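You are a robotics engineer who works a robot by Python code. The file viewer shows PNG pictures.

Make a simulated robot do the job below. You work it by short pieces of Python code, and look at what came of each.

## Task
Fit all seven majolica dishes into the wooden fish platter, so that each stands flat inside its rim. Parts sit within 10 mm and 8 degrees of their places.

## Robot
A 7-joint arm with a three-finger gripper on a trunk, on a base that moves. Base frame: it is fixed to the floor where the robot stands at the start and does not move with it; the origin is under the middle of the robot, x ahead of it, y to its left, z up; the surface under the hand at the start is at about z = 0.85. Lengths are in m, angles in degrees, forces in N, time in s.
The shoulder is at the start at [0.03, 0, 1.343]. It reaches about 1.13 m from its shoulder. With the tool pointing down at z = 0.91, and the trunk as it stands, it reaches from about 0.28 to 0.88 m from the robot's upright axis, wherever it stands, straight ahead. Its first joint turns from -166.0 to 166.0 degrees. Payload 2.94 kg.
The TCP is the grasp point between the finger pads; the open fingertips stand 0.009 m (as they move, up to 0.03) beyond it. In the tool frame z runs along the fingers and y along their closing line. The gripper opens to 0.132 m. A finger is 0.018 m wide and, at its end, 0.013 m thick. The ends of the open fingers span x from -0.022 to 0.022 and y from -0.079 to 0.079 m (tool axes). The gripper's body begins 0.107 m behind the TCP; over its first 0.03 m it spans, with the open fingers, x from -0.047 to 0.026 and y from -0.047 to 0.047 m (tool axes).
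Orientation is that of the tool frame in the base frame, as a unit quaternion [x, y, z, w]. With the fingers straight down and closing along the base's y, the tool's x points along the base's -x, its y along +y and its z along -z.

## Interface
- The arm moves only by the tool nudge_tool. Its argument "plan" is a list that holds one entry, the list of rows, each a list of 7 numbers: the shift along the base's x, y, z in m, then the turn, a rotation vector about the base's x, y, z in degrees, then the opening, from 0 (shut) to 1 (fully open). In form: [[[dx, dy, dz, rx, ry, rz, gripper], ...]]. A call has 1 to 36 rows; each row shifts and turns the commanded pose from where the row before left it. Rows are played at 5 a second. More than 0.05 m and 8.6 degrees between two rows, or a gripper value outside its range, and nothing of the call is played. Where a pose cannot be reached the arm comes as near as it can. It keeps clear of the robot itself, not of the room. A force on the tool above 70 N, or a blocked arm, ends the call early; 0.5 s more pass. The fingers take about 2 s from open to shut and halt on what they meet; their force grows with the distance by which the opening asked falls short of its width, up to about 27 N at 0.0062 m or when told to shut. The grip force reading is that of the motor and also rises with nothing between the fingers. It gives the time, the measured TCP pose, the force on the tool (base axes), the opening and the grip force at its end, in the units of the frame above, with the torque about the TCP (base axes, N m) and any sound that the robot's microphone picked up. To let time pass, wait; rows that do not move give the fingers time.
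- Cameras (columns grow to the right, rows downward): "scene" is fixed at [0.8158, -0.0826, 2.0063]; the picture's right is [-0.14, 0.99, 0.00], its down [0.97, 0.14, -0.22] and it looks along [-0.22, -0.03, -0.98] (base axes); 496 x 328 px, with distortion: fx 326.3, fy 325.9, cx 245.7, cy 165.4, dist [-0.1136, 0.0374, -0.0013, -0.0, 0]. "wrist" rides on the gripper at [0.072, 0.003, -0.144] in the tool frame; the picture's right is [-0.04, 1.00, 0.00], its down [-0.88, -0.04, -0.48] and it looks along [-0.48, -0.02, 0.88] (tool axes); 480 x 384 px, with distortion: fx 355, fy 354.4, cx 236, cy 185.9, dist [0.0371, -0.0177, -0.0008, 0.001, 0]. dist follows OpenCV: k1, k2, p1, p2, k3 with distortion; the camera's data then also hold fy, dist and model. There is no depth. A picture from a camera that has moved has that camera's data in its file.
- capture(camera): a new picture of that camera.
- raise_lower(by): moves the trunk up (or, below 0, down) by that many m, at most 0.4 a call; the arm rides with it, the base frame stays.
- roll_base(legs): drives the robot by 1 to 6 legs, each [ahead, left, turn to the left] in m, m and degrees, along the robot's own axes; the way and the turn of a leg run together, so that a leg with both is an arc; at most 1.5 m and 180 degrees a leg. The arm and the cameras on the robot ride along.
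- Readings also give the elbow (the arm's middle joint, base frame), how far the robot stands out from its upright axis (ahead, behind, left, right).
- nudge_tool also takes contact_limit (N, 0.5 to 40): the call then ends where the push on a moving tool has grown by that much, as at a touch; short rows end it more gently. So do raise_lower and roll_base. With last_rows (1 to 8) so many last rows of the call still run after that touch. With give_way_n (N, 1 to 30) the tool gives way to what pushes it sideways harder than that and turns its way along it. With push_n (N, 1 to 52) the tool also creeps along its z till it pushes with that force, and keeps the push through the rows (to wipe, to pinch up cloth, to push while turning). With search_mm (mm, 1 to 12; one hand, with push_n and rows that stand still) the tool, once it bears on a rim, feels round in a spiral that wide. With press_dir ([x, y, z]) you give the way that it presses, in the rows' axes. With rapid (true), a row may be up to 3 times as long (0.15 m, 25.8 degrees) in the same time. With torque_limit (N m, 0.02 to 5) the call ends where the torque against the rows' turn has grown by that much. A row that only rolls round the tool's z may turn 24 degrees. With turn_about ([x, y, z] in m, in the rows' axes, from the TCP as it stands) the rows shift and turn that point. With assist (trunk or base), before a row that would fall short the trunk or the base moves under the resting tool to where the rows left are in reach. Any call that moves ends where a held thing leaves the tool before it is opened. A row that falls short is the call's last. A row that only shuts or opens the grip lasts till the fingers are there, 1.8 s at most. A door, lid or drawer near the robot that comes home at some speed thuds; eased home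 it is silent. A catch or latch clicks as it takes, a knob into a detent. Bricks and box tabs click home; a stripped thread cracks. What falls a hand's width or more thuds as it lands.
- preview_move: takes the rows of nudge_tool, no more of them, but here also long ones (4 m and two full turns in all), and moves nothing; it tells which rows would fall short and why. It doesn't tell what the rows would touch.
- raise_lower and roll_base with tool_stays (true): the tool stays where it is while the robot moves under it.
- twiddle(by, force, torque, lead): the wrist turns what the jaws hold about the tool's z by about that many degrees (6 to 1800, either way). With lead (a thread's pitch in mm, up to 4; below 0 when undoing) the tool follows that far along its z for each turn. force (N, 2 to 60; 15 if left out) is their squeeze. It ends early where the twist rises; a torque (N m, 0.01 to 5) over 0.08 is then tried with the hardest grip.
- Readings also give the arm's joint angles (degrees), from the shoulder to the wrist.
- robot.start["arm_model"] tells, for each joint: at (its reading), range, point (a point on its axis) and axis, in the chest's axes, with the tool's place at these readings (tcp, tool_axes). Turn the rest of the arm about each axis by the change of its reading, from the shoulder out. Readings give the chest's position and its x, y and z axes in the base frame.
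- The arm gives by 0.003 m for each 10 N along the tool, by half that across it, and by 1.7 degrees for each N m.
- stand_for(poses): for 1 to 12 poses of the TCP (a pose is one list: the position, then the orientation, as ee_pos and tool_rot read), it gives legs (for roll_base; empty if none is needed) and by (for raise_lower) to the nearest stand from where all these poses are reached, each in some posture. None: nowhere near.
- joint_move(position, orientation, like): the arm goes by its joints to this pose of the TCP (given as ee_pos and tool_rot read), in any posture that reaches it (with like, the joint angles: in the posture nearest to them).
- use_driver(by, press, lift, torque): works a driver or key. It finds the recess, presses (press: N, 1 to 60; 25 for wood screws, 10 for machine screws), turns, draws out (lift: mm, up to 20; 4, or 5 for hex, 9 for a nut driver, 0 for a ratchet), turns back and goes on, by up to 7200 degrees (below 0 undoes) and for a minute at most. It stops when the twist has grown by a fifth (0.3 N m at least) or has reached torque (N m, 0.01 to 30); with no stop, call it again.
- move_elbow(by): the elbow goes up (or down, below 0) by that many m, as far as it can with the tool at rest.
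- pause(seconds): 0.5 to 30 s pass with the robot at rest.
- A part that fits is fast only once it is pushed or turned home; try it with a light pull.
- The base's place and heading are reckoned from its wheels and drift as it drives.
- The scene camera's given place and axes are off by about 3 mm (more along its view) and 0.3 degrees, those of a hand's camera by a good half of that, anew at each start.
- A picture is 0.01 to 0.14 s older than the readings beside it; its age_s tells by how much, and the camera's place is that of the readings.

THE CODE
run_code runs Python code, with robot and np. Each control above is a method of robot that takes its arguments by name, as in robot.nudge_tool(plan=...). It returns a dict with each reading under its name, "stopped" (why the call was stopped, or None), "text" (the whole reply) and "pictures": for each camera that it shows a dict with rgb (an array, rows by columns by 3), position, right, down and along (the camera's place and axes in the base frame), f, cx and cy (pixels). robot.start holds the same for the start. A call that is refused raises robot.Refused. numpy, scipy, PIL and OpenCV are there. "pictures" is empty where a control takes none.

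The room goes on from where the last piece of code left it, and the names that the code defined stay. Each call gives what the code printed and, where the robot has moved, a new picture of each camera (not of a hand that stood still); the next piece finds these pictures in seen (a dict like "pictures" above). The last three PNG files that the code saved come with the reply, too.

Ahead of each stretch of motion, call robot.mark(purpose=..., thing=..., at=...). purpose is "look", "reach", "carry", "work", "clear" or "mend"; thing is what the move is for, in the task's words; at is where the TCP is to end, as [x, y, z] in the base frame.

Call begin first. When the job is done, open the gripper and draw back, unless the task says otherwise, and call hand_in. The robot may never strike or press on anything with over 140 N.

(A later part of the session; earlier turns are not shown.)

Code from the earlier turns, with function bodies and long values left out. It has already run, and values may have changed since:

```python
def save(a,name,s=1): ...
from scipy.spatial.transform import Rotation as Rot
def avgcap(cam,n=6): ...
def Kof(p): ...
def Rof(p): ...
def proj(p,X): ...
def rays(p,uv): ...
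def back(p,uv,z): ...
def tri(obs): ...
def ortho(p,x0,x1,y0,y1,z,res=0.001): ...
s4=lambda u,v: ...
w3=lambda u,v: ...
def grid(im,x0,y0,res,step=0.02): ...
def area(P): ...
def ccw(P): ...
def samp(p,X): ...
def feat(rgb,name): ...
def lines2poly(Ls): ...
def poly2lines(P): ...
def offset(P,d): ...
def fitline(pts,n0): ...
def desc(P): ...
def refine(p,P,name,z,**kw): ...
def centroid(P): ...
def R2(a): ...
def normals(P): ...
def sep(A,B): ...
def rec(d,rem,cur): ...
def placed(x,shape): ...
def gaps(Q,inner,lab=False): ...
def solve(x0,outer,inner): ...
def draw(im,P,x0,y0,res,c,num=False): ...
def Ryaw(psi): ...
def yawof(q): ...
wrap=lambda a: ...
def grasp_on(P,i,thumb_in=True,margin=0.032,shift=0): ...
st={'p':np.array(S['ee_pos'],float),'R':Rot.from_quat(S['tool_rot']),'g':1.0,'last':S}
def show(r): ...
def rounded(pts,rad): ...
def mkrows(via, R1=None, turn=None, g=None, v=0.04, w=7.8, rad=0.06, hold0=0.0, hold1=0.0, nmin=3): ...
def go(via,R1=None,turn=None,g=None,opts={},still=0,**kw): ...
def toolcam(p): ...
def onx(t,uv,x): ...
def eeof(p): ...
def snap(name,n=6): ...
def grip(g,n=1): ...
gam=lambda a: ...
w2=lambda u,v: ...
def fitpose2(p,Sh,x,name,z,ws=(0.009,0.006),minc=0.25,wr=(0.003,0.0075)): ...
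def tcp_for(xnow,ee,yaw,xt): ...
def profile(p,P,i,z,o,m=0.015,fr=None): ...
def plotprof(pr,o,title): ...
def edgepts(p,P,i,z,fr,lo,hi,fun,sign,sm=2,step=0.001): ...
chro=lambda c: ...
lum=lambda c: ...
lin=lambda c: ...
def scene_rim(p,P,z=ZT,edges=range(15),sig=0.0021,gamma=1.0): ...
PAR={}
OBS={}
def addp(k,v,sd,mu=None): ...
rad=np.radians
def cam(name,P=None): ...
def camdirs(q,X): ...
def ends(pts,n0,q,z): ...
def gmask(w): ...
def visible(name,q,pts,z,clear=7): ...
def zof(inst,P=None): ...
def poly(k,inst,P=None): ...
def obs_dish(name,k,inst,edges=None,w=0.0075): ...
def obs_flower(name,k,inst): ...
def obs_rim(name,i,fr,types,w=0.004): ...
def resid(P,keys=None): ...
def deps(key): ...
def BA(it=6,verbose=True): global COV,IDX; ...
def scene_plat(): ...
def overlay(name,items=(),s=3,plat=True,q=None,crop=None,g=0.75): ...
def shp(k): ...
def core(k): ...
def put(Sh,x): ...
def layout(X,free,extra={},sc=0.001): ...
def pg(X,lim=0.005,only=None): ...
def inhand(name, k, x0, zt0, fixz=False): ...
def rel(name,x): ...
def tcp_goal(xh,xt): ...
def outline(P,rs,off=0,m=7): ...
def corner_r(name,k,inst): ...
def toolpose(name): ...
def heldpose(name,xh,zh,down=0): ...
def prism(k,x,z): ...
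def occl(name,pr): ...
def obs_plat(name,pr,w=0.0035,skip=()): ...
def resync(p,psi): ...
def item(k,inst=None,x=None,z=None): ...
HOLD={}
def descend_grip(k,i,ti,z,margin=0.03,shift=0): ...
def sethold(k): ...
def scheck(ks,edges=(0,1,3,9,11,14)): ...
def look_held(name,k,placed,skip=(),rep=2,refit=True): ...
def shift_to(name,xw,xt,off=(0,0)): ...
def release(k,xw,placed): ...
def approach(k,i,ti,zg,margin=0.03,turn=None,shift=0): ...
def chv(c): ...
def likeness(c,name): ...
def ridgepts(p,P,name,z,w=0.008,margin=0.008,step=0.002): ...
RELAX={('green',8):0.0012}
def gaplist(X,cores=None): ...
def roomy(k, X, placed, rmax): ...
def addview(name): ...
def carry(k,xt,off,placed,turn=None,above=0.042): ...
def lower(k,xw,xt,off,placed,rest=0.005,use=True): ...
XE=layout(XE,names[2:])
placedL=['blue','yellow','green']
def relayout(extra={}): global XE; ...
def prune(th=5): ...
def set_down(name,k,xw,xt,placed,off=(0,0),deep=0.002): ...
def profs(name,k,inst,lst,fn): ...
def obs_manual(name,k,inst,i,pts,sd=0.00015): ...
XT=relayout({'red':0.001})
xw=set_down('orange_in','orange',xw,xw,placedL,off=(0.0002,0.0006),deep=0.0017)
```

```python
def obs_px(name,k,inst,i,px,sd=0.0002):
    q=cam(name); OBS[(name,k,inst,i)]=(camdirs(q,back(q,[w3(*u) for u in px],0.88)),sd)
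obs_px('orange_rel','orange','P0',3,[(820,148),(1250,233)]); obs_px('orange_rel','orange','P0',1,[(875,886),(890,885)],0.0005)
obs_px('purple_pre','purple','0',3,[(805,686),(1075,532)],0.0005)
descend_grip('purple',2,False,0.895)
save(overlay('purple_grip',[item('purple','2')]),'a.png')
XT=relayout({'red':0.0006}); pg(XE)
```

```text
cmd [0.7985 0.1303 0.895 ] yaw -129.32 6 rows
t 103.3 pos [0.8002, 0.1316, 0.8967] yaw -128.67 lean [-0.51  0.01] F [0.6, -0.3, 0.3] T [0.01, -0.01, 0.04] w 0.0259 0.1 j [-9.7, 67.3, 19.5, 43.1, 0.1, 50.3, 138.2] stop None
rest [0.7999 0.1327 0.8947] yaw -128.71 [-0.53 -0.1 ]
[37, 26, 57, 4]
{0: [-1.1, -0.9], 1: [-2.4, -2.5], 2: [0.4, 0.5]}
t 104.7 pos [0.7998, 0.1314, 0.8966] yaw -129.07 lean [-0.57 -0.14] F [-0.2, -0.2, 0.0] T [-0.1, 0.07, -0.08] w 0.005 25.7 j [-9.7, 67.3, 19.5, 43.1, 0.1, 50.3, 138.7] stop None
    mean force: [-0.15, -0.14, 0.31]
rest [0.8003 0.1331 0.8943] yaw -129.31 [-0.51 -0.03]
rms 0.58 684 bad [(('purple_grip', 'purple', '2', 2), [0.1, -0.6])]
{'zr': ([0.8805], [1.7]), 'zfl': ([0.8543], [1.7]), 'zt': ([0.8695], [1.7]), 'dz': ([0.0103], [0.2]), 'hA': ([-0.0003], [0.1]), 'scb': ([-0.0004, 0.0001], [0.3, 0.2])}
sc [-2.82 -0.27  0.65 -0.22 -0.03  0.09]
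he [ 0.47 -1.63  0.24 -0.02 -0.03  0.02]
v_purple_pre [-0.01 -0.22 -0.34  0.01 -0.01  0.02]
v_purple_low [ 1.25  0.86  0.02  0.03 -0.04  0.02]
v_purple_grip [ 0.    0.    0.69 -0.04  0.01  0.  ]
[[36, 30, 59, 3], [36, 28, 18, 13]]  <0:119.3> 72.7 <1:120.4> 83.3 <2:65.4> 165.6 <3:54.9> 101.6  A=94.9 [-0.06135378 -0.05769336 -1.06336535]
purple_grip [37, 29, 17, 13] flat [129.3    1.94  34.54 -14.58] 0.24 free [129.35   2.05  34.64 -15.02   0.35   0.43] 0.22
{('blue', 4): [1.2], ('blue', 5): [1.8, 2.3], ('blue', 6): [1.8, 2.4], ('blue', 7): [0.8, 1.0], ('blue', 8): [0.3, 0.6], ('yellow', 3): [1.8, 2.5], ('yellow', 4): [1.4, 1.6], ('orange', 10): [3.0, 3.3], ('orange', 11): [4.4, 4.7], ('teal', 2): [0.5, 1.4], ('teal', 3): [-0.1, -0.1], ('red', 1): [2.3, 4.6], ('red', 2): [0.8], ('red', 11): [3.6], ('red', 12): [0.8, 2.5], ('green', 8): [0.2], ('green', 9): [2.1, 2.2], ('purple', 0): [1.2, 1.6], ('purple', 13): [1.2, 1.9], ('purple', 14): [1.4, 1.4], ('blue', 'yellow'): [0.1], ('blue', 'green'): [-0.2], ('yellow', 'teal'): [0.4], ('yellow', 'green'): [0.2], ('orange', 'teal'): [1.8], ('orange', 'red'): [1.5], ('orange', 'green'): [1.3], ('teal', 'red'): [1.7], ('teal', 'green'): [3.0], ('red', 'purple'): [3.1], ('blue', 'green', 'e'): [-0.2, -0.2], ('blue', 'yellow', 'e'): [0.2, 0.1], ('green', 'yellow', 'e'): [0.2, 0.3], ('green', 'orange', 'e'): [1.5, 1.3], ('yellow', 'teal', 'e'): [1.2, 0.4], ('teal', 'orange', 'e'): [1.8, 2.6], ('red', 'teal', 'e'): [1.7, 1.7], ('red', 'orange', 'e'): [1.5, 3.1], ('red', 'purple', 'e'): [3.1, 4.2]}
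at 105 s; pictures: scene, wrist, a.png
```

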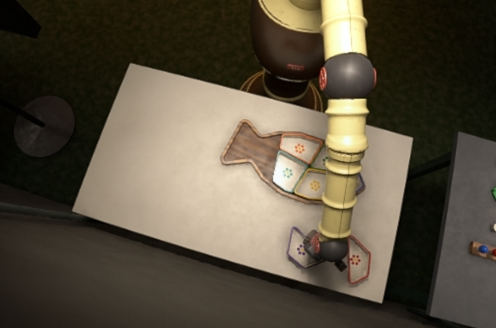

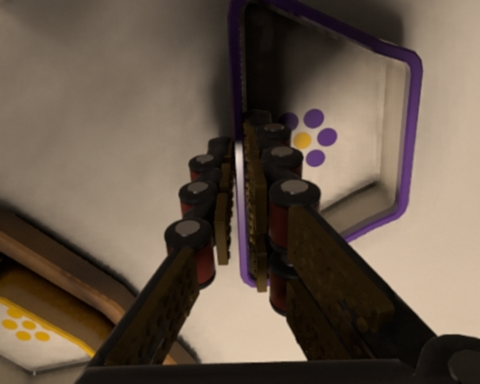

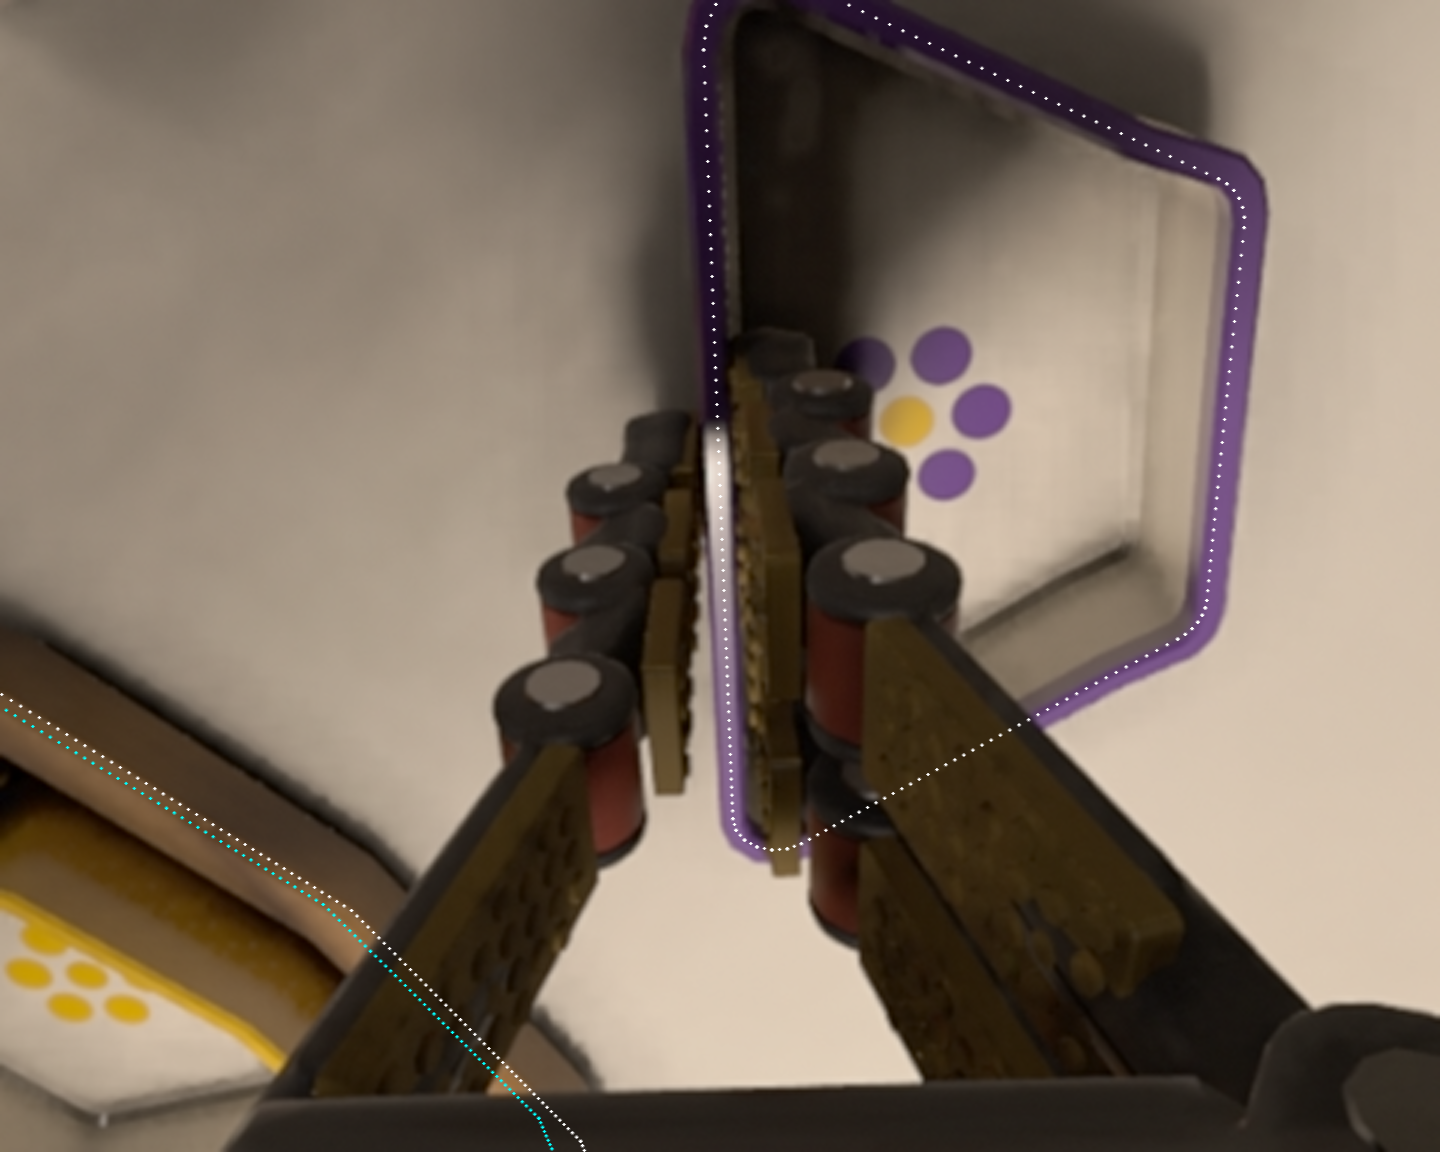

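```python
_rp=ridgepts
def ridgepts(p,P,name,z,**kw):
    R=_rp(p,P,name,z,**kw)
    if name=='purple': R[1]=R[1][np.linalg.norm(R[1][:,:2]-P[1],axis=1)>0.024]
    return R
for a in [('sc0','purple','0'),('purple_low','purple','0'),('purple_grip','purple','2'),('purple_pre','purple','0')]: print(obs_dish(*a))
obs_px('purple_pre','purple','0',3,[(805,686),(1075,532)],0.0005); obs_px('purple_grip','purple','2',2,[(706,150),(731,780)])
BA(3,1); sethold('purple'); XT=relayout(); pg(XE,only='purple')
dp=scheck(['teal','orange'],edges=(0,1,13,14)); assert np.abs(dp).max()<1.5
xw=carry('purple',XE['purple'],np.zeros(2),['teal','orange'],above=0.02)
```

```text
[38, 27, 83, 47]
[37, 21, 59, 3]
[37, 20, 18, 13]
[37, 18, 46, 0]
rms 0.56 684 bad []
{'zr': ([0.8805], [1.7]), 'zfl': ([0.8544], [1.7]), 'zt': ([0.8695], [1.7]), 'dz': ([0.0103], [0.2]), 'hA': ([-0.0003], [0.1]), 'scb': ([-0.0004, 0.0001], [0.3, 0.2])}
sc [-2.88 -0.36  0.72 -0.22 -0.03  0.09]
he [ 0.47 -1.63  0.25 -0.02 -0.03  0.02]
v_purple_grip [ 0.    0.    0.55 -0.03  0.01  0.  ]
purple_grip [36, 20, 18, 13] flat [129.32   1.86  34.48 -14.43] 0.25 free [129.36   2.01  34.63 -14.96   0.36   0.43] 0.23
{('purple', 0): [1.2, 1.6], ('purple', 13): [1.2, 1.9], ('purple', 14): [1.4, 1.4], ('red', 'purple'): [3.0], ('red', 'purple', 'e'): [3.0, 4.2]}
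platter [0.0, 0.0, 0.0, 0.0]
teal [-0.2  0.4 -0.6] 0.2; orange [ 0.7 -0.1  2. ] 1.3; 
[ 0.46928089 -0.17762175] -19.54018007750176 0.9051882484323258
cmd [ 0.4693 -0.1776  0.9252] yaw -19.54 18 rows
t 109.3 pos [0.4703, -0.1766, 0.9263] yaw -19.23 lean [-0.19 -0.43] F [0.0, 0.1, -1.4] T [-0.05, 0.02, -0.01] w 0.005 25.5 j [21.8, 24.5, 46.5, 93.4, -1.6, 15.2, -1.0] stop None
rest [ 0.4701 -0.1767  0.924 ] yaw -19.39 [-0.1  -0.43]
purple_hi [36, 20, 19, 13] flat [129.24   2.21  33.89 -14.43] 0.51 free [129.69   2.5   34.33 -16.04   0.85   1.67] 0.16
rms 0.56 690 bad []
{'zr': ([0.8805], [1.7]), 'zfl': ([0.8543], [1.7]), 'zt': ([0.8695], [1.7]), 'dz': ([0.0103], [0.2]), 'hA': ([-0.0003], [0.1]), 'scb': ([-0.0004, 0.0001], [0.3, 0.2])}
sc [-2.86 -0.36  0.71 -0.22 -0.03  0.09]
he [ 0.47 -1.63  0.25 -0.02 -0.03  0.01]
v_purple_hi [-0.1   0.14  0.    0.01  0.01  0.01]
{'teal': [0, 0, 0, 0, 0], 'orange': [0, 0, 0, 0, 0], 'plat': {1: [25, 22], 14: [27]}} held at [109.9455   0.4832  -0.1447] above by 0.0186
{('purple', 0): [0.2, 0.8], ('purple', 13): [1.1, 1.5], ('purple', 14): [2.4, 2.8]}
at 109 s; pictures: scene, wrist, a.png
```

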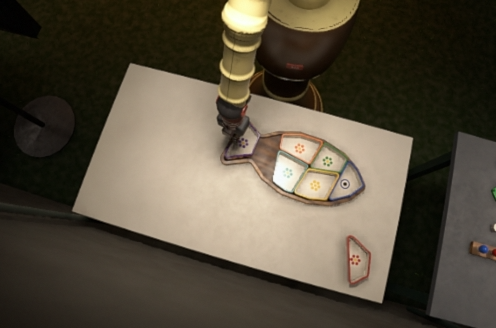

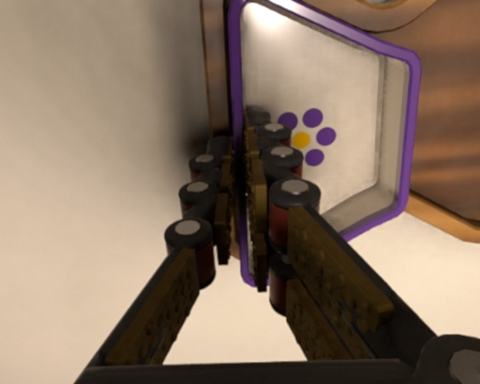

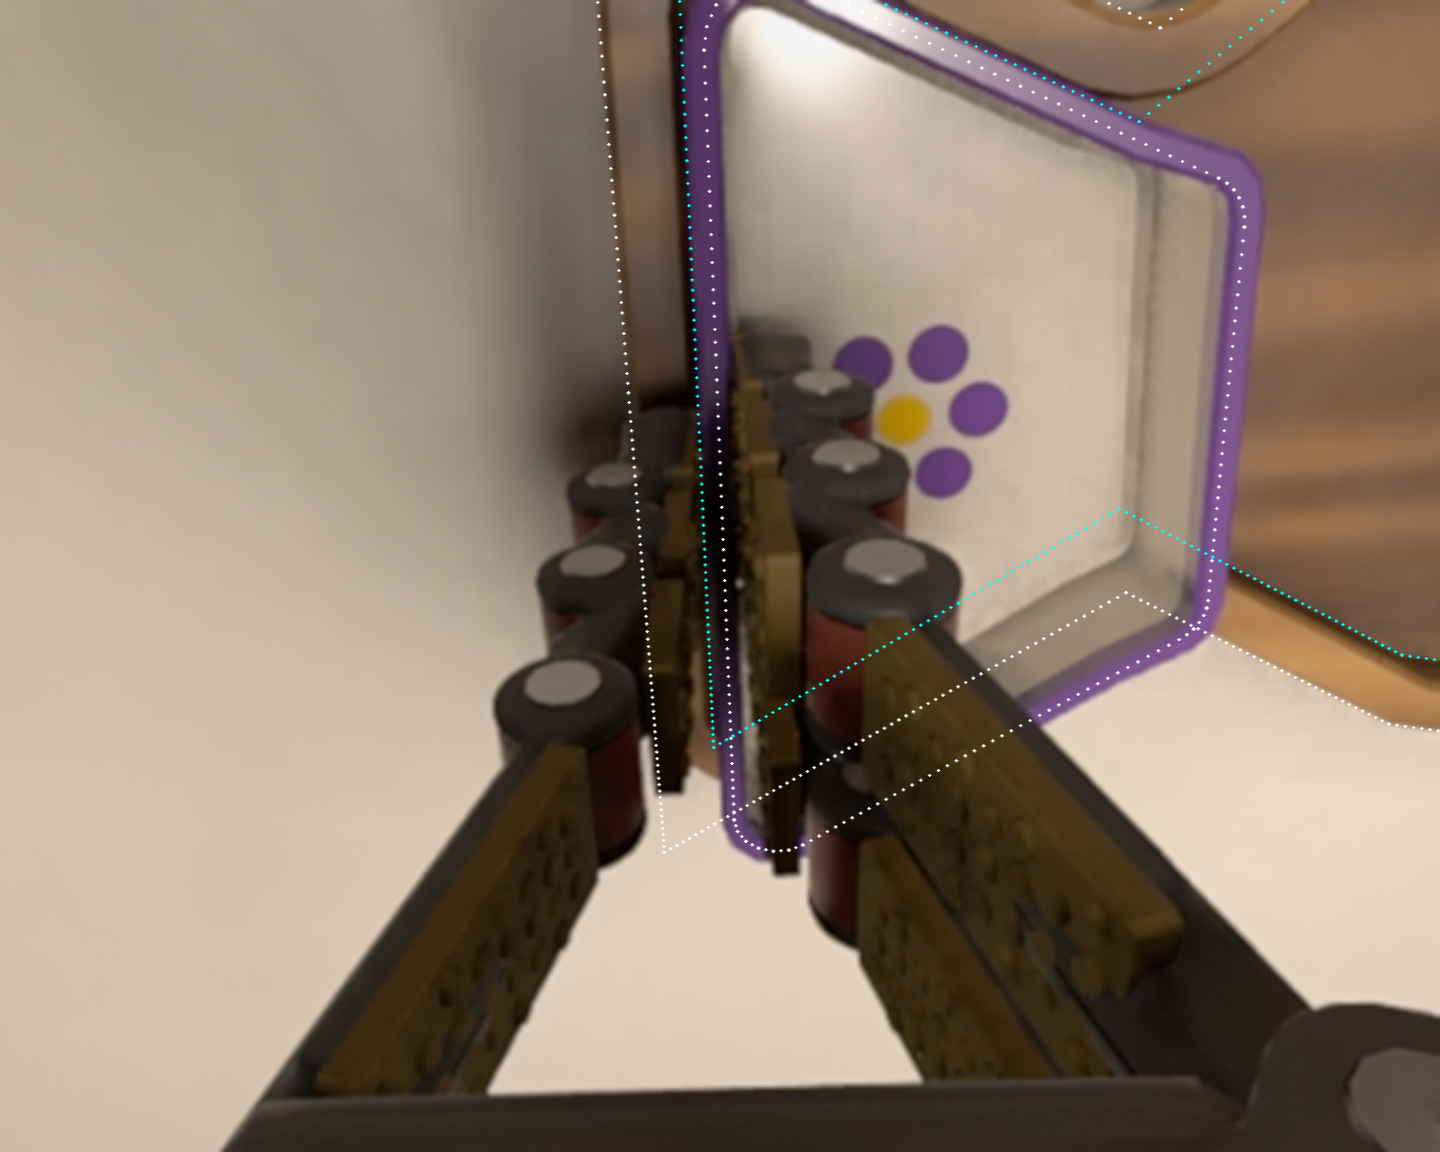

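```python
t=st['p'][:2]+[-0.0008,-0.0006]; R1=Rot.from_euler('z',-0.15,degrees=True)*st['R']; z=st['p'][2]-0.0186
r=go([[*t,z+0.014],[*t,z-0.0017]],R1,v=0.003,hold1=0.014,opts=dict(contact_limit=6),still=2)
p=snap('purple_set')
if r['stopped']: st['p']=p['ee'].copy(); st['R']=R1
xw=look_held('purple_set','purple',[],refit=False)
```

```text
cmd [ 0.4685 -0.1782  0.9049] yaw -19.69 11 rows
t 111.7 pos [0.4702, -0.1774, 0.9077] yaw -19.45 lean [ 0.07 -0.25] F [1.0, -0.5, -0.7] T [0.05, -0.08, -0.07] w 0.005 25.7 j [21.9, 26.7, 47.2, 92.0, -0.7, 13.6, -1.8] stop None
    mean force: [0.49, -0.33, -0.77]
rest [ 0.4686 -0.1754  0.9058] yaw -19.61 [ 0.07 -0.31]
purple_set [36, 19, 19, 13] flat [129.34   0.48  33.98 -14.43] 0.24 free [128.84   0.21  33.45 -14.37   1.33  -0.5 ] 0.14
rms 0.56 696 bad []
{'zr': ([0.8804], [1.7]), 'zfl': ([0.8543], [1.7]), 'zt': ([0.8695], [1.7]), 'dz': ([0.0103], [0.2]), 'hA': ([-0.0003], [0.1]), 'scb': ([-0.0004, 0.0001], [0.2, 0.2])}
sc [-2.87 -0.31  0.69 -0.22 -0.03  0.08]
he [ 0.42 -1.63  0.26 -0.02 -0.02  0.02]
v_purple_set [ 0.46 -0.74  0.16 -0.03 -0.03 -0.03]
{'plat': {1: [23, 29], 14: [23]}} held at [109.6876   0.4825  -0.1445] above by 0.0007
{('purple', 0): [1.0, 1.3], ('purple', 13): [0.3, 1.0], ('purple', 14): [2.4, 2.6]}
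at 112 s; pictures: scene, wrist, a.png
```

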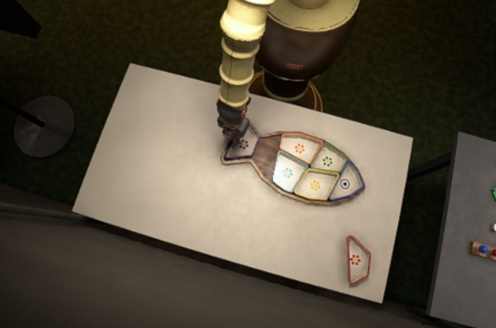

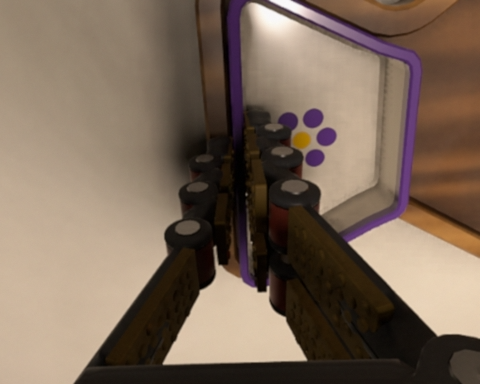

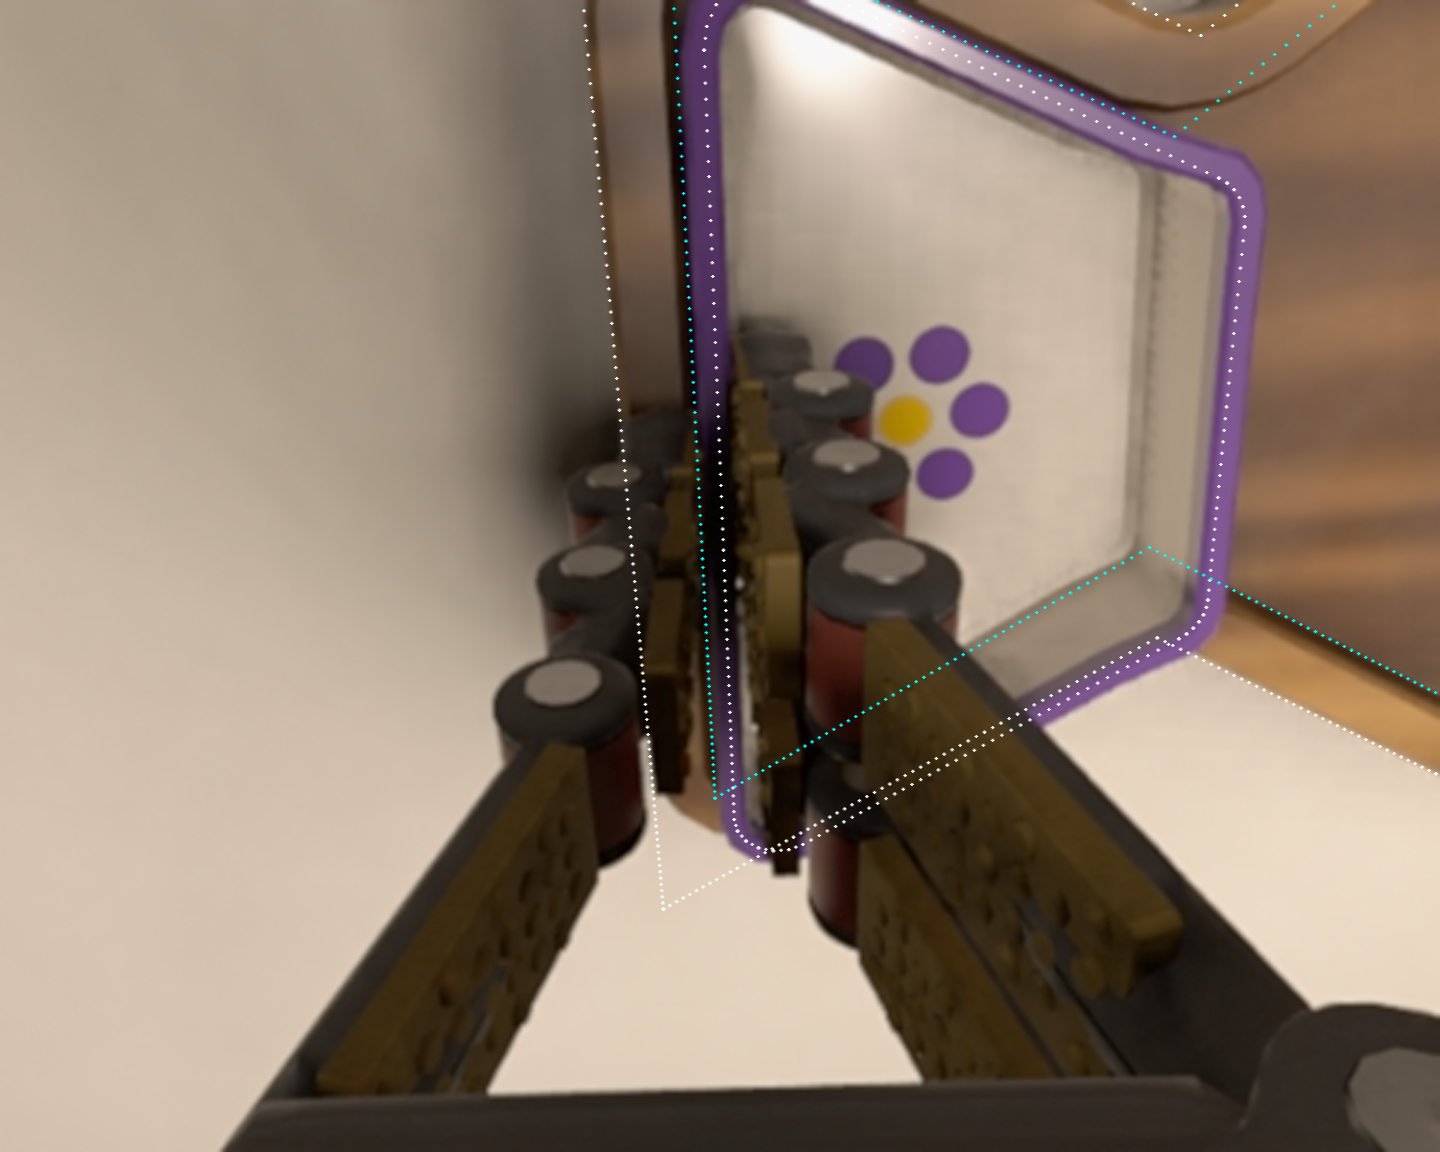

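```python
Xt=dict(XE); Xt['purple']=xw; Xt=layout(Xt,['red']); pg(Xt,only='red')
assert min(v for l,v in gaplist(Xt) if l==('red','purple'))>0.0012
release('purple',xw,[]); placedL.append('purple'); prune()
approach('red',2,True,0.895,margin=0.03)
scheck(['teal','purple'],edges=(1,13,14))
```

```text
{('red', 1): [2.2, 4.7], ('red', 2): [0.8], ('red', 11): [3.6], ('red', 12): [0.8, 2.5], ('orange', 'red'): [1.4], ('teal', 'red'): [1.6], ('red', 'purple'): [1.9], ('red', 'teal', 'e'): [1.6, 1.6], ('red', 'orange', 'e'): [1.4, 3.1], ('red', 'purple', 'e'): [1.9, 3.1]}
t 112.7 pos [0.4701, -0.1767, 0.9064] yaw -19.45 lean [ 0.07 -0.25] F [0.0, 0.6, 0.4] T [0.0, -0.01, 0.01] w 0.0261 0.0 j [21.9, 26.8, 47.2, 91.9, -0.7, 13.6, -1.8] stop None
    mean force: [0.0, -0.17, -0.15]
rest [ 0.4685 -0.1768  0.9053] yaw -19.52 [ 0.12 -0.25]
rms 0.56 708 bad []
{'zr': ([0.8805], [1.7]), 'zfl': ([0.8543], [1.7]), 'zt': ([0.8695], [1.7]), 'dz': ([0.0103], [0.2]), 'hA': ([-0.0003], [0.1]), 'scb': ([-0.0003, 0.0001], [0.2, 0.2])}
sc [-2.86 -0.39  0.71 -0.22 -0.03  0.08]
he [ 0.41 -1.61  0.27 -0.02 -0.03  0.03]
v_purple_rel [ 0.5   0.51 -0.14  0.02 -0.02 -0.01]
{'purple': [37, 17, 66, 4], 'plat': {1: [23, 30], 14: [31]}} [ 0.05955247 -0.77036418 -0.10130051]
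{('purple', 0): [2.6, 3.1], ('purple', 13): [-0.7, -0.1], ('purple', 14): [1.8, 1.8]}
dropped []
[0.79081003 0.31555926] 53.426135286047895 0.01276630214177098
cmd [0.7908 0.3156 0.95  ] yaw 53.43 20 rows
t 117.8 pos [0.7924, 0.3164, 0.9522] yaw 54.00 lean [0.36 0.05] F [-0.5, 0.4, 0.4] T [0.0, -0.03, -0.02] w 0.0261 0.2 j [-22.5, 70.8, 13.3, 36.6, -0.1, 58.5, -31.4] stop None
rest [0.791  0.3167 0.9508] yaw 53.88 [0.27 0.05]
rms 0.56 714 bad []
{'zr': ([0.8804], [1.7]), 'zfl': ([0.8543], [1.7]), 'zt': ([0.8695], [1.7]), 'dz': ([0.0103], [0.2]), 'hA': ([-0.0003], [0.1]), 'scb': ([-0.0004, 0.0001], [0.2, 0.2])}
sc [-3.21 -0.07  0.81 -0.23 -0.05  0.1 ]
he [ 0.43 -1.63  0.28 -0.01 -0.03  0.02]
v_red_pre [ 0.68 -0.52  0.26 -0.02 -0.05 -0.  ]
[18, 4, 46, 87]  <0:64.3> 71.5 <1:124.6> 73.0 <2:126.6> 107.8 <3:44.6> 179.9  A=89.5
platter [0.0, -1.6, -1.8]
teal [-0.3  0.4 -0.6] 0.2; purple [ 0.   0.9 -0.6] 0.4;
at 118 s; pictures: scene, wrist, b.png, a.png
```

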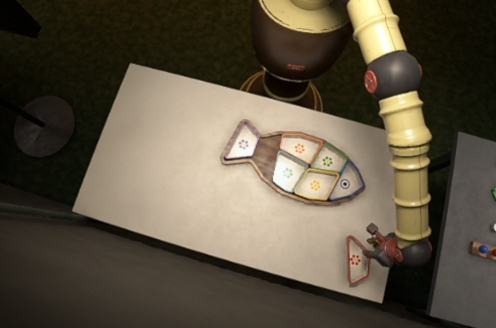

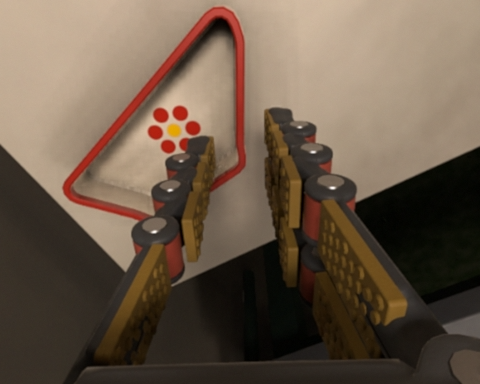

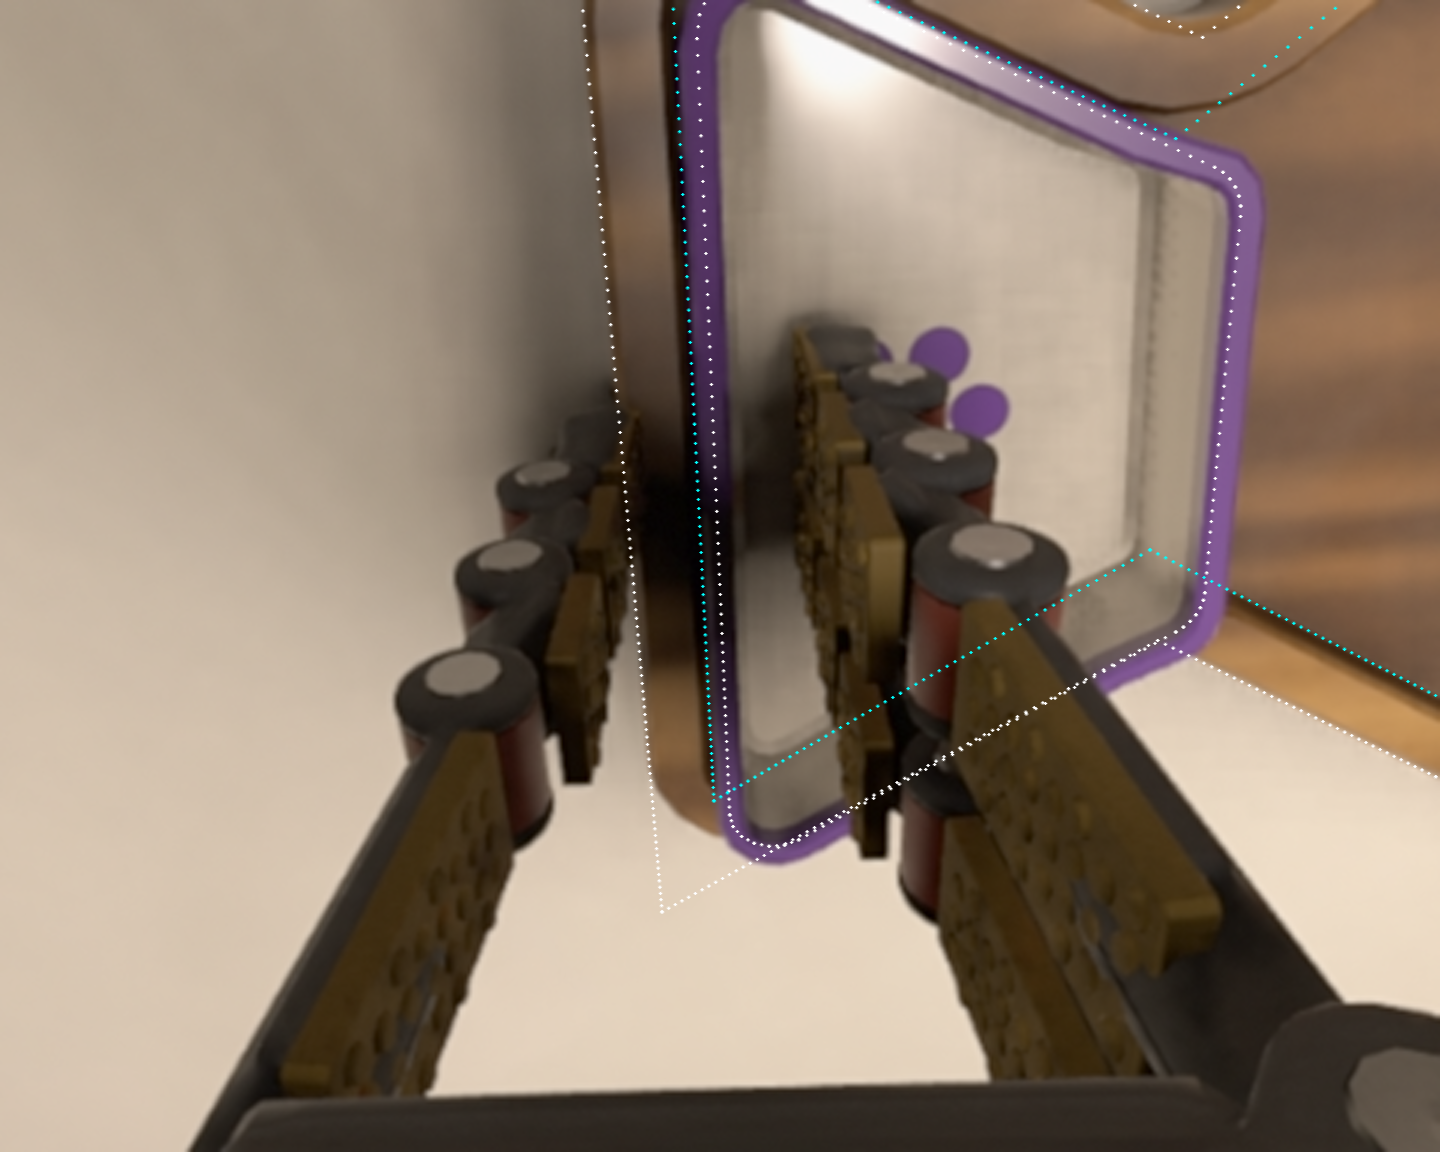

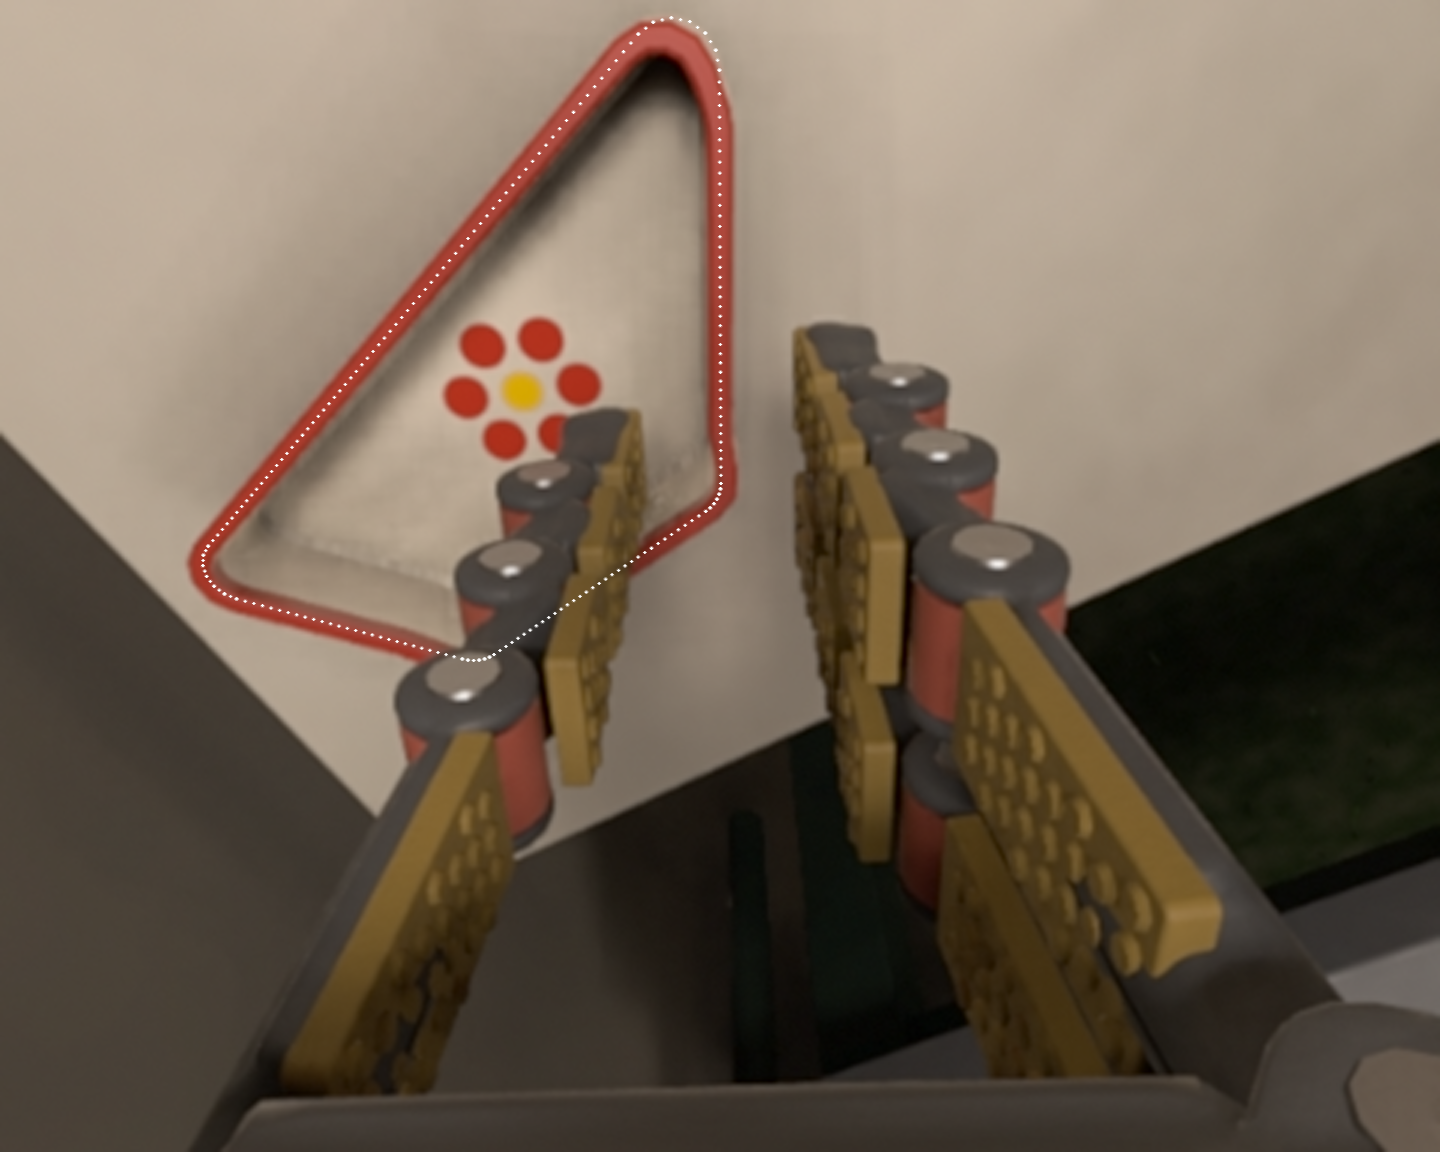

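```python
obs_px('purple_rel','purple','P0',1,[(930,44),(1080,121)],0.0003); obs_px('purple_rel','purple','P0',3,[(830,822),(1140,658)],0.0004)
RELAX[('red',2)]=0.0018
def ridgepts(p,P,name,z,**kw):
    R=_rp(p,P,name,z,**kw)
    for i,v,m in {'purple':[(1,1,0.024)],'red':[(2,2,0.02),(2,3,0.034)]}.get(name,[]): R[i]=R[i][np.linalg.norm(R[i][:,:2]-P[v],axis=1)>m]
    return R
obs_dish('sc0','red','0'); obs_dish('red_pre','red','0'); obs_px('red_pre','red','0',1,[(645,552),(690,524)],0.0004); BA(3,1)
descend_grip('red',2,True,0.894,margin=0.043)
save(overlay('red_grip',[item('red','2')]),'a.png'); save(overlay('red_low',[item('red','0')]),'b.png')
XT=relayout(); pg(XE)
```

```text
rms 0.56 718 bad []
{'zr': ([0.8804], [1.7]), 'zfl': ([0.8543], [1.7]), 'zt': ([0.8695], [1.7]), 'dz': ([0.0103], [0.2]), 'hA': ([-0.0003], [0.1]), 'scb': ([-0.0005, 0.0001], [0.2, 0.2])}
sc [-3.13 -0.15  0.79 -0.23 -0.04  0.1 ]
he [ 0.43 -1.64  0.27 -0.01 -0.03  0.01]
v_red_pre [ 0.68 -0.54  0.22 -0.02 -0.05 -0.01]
Traceback (most recent call last):
  File "code58", line 9, in <module>
    descend_grip('red',2,True,0.894,margin=0.043)
    ~~~~~~~~~~~~^^^^^^^^^^^^^^^^^^^^^^^^^^^^^^^^^
  File "code32", line 5, in descend_grip
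    assert np.linalg.norm(t-st['p'][:2])<0.012
           ^^^^^^^^^^^^^^^^^^^^^^^^^^^^^^^^^^^
AssertionError
at 118 s; pictures: none, as the robot has not moved
```

```python
k='red'
g,psi,off,_=grasp_on(poly(k,'0'),2,True,margin=0.043); e,R=toolpose('red_pre'); t=g+0.6*(st['p'][:2]-e[:2]); print(t-st['p'][:2],psi,off)
assert np.linalg.norm(t-st['p'][:2])<0.018
r=go([[*t,0.922],[*t,0.894]],Ryaw(psi),v=0.018); assert not r['stopped'] and abs(r['ft_force'][2])<3
snap('red_low'); print(obs_dish('red_low',k,'0'))
rs=resid(PAR,[key for key in OBS if key[0]=='red_low']); dv={key[3]:np.round(v*OBS[key][1]*1000,1).tolist() for key,v in rs.items()}; print(dv)
assert len(dv)>=3 and np.median(np.abs(list(dv.values())))<2
r=grip(0,2); snap('red_grip'); addp('po_red2',PAR['po_red0'],[.1,.02,.02])
for rep in range(2): c=[obs_dish('red_low',k,'0'),obs_dish('red_grip',k,'2')]; BA(3,3 if rep else 0)
print(c,desc(shp(k)),(PAR['po_red2']-PAR['po_red0'])*[57.3,1e3,1e3]); sethold(k)
save(overlay('red_grip',[item('red','2')]),'a.png'); save(overlay('red_low',[item('red','0')]),'b.png')
XT=relayout(); pg(XE)
```

```text
[-0.00757776 -0.00952714] 51.82676293687558 0.025347172698121697
cmd [0.7832 0.306  0.894 ] yaw 51.83 6 rows
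t 119.3 pos [0.7836, 0.3068, 0.8949] yaw 52.21 lean [ 0.51 -0.26] F [1.1, 0.5, -1.6] T [0.03, 0.04, 0.0] w 0.0261 0.1 j [-22.2, 74.3, 14.5, 35.7, -0.5, 54.6, -29.7] stop None
rest [0.7845 0.3081 0.8943] yaw 52.09 [ 0.38 -0.15]
[17, 9, 37, 87]
{0: [1.5, 1.5], 1: [1.2, 1.1], 2: [0.4, 0.5], 3: [-1.6, -1.5]}
t 120.7 pos [0.7841, 0.3071, 0.8947] yaw 52.21 lean [ 0.41 -0.31] F [-0.4, 0.1, -0.1] T [0.05, -0.05, 0.04] w 0.0047 25.3 j [-22.2, 74.7, 14.2, 35.4, -0.5, 54.9, -29.7] stop None
    mean force: [-0.14, -0.11, 0.19]
rest [0.783  0.3075 0.8926] yaw 52.08 [ 0.37 -0.29]
rms 0.56 730 bad [(('orange_low', 'orange', '0', 4), [0.6, 0.5])]
{'zr': ([0.8804], [1.7]), 'zfl': ([0.8542], [1.7]), 'zt': ([0.8695], [1.7]), 'dz': ([0.0103], [0.2]), 'hA': ([-0.0003], [0.1]), 'scb': ([-0.0004, 0.0002], [0.2, 0.2])}
sc [-3.61 -0.38  1.22 -0.21 -0.07  0.11]
he [ 0.48 -1.66  0.3  -0.01 -0.04  0.01]
v_red_pre [ 0.8  -0.17  0.14 -0.01 -0.06 -0.  ]
v_red_low [-0.3  -0.95 -0.06 -0.03  0.03 -0.02]
v_red_grip [ 0. -0.  0. -0. -0. -0.]
[[17, 10, 36, 87], [25, 0, 2, 87]]  <0:64.3> 70.9 <1:125.0> 72.9 <2:126.5> 108.3 <3:44.3> 180.2  A=89.3 [ 0.38264338 -2.73089497 -0.12854051]
red_grip [26, 0, 2, 87] flat [-51.93  23.19 -45.1  -12.22] 0.26 free [-51.9   24.88 -46.72 -12.89   1.13   0.55] 0.09
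{('blue', 4): [1.2], ('blue', 5): [1.8, 2.3], ('blue', 6): [1.8, 2.4], ('blue', 7): [0.9, 1.1], ('blue', 8): [0.3, 0.6], ('yellow', 3): [1.8, 2.5], ('yellow', 4): [1.4, 1.5], ('orange', 10): [3.0, 3.3], ('orange', 11): [4.4, 4.7], ('teal', 2): [0.5, 1.3], ('teal', 3): [-0.1, -0.1], ('red', 1): [3.1, 3.4], ('red', 2): [1.2], ('red', 11): [4.2], ('red', 12): [1.3, 2.7], ('green', 8): [0.2], ('green', 9): [2.1, 2.2], ('purple', 0): [1.7, 1.9], ('purple', 13): [0.3, 1.4], ('purple', 14): [1.7, 1.9], ('blue', 'yellow'): [0.1], ('blue', 'green'): [-0.2], ('yellow', 'teal'): [0.4], ('yellow', 'green'): [0.2], ('orange', 'teal'): [1.8], ('orange', 'red'): [1.9], ('orange', 'green'): [1.3], ('teal', 'red'): [2.1], ('teal', 'green'): [3.0], ('red', 'purple'): [2.8], ('blue', 'green', 'e'): [-0.2, -0.2], ('blue', 'yellow', 'e'): [0.2, 0.1], ('green', 'yellow', 'e'): [0.2, 0.3], ('green', 'orange', 'e'): [1.5, 1.3], ('yellow', 'teal', 'e'): [1.2, 0.4], ('teal', 'orange', 'e'): [1.8, 2.6], ('red', 'teal', 'e'): [2.1, 2.2], ('red', 'orange', 'e'): [1.9, 3.6], ('red', 'purple', 'e'): [2.8, 3.7]}
at 121 s; pictures: scene, wrist, a.png, b.png
```

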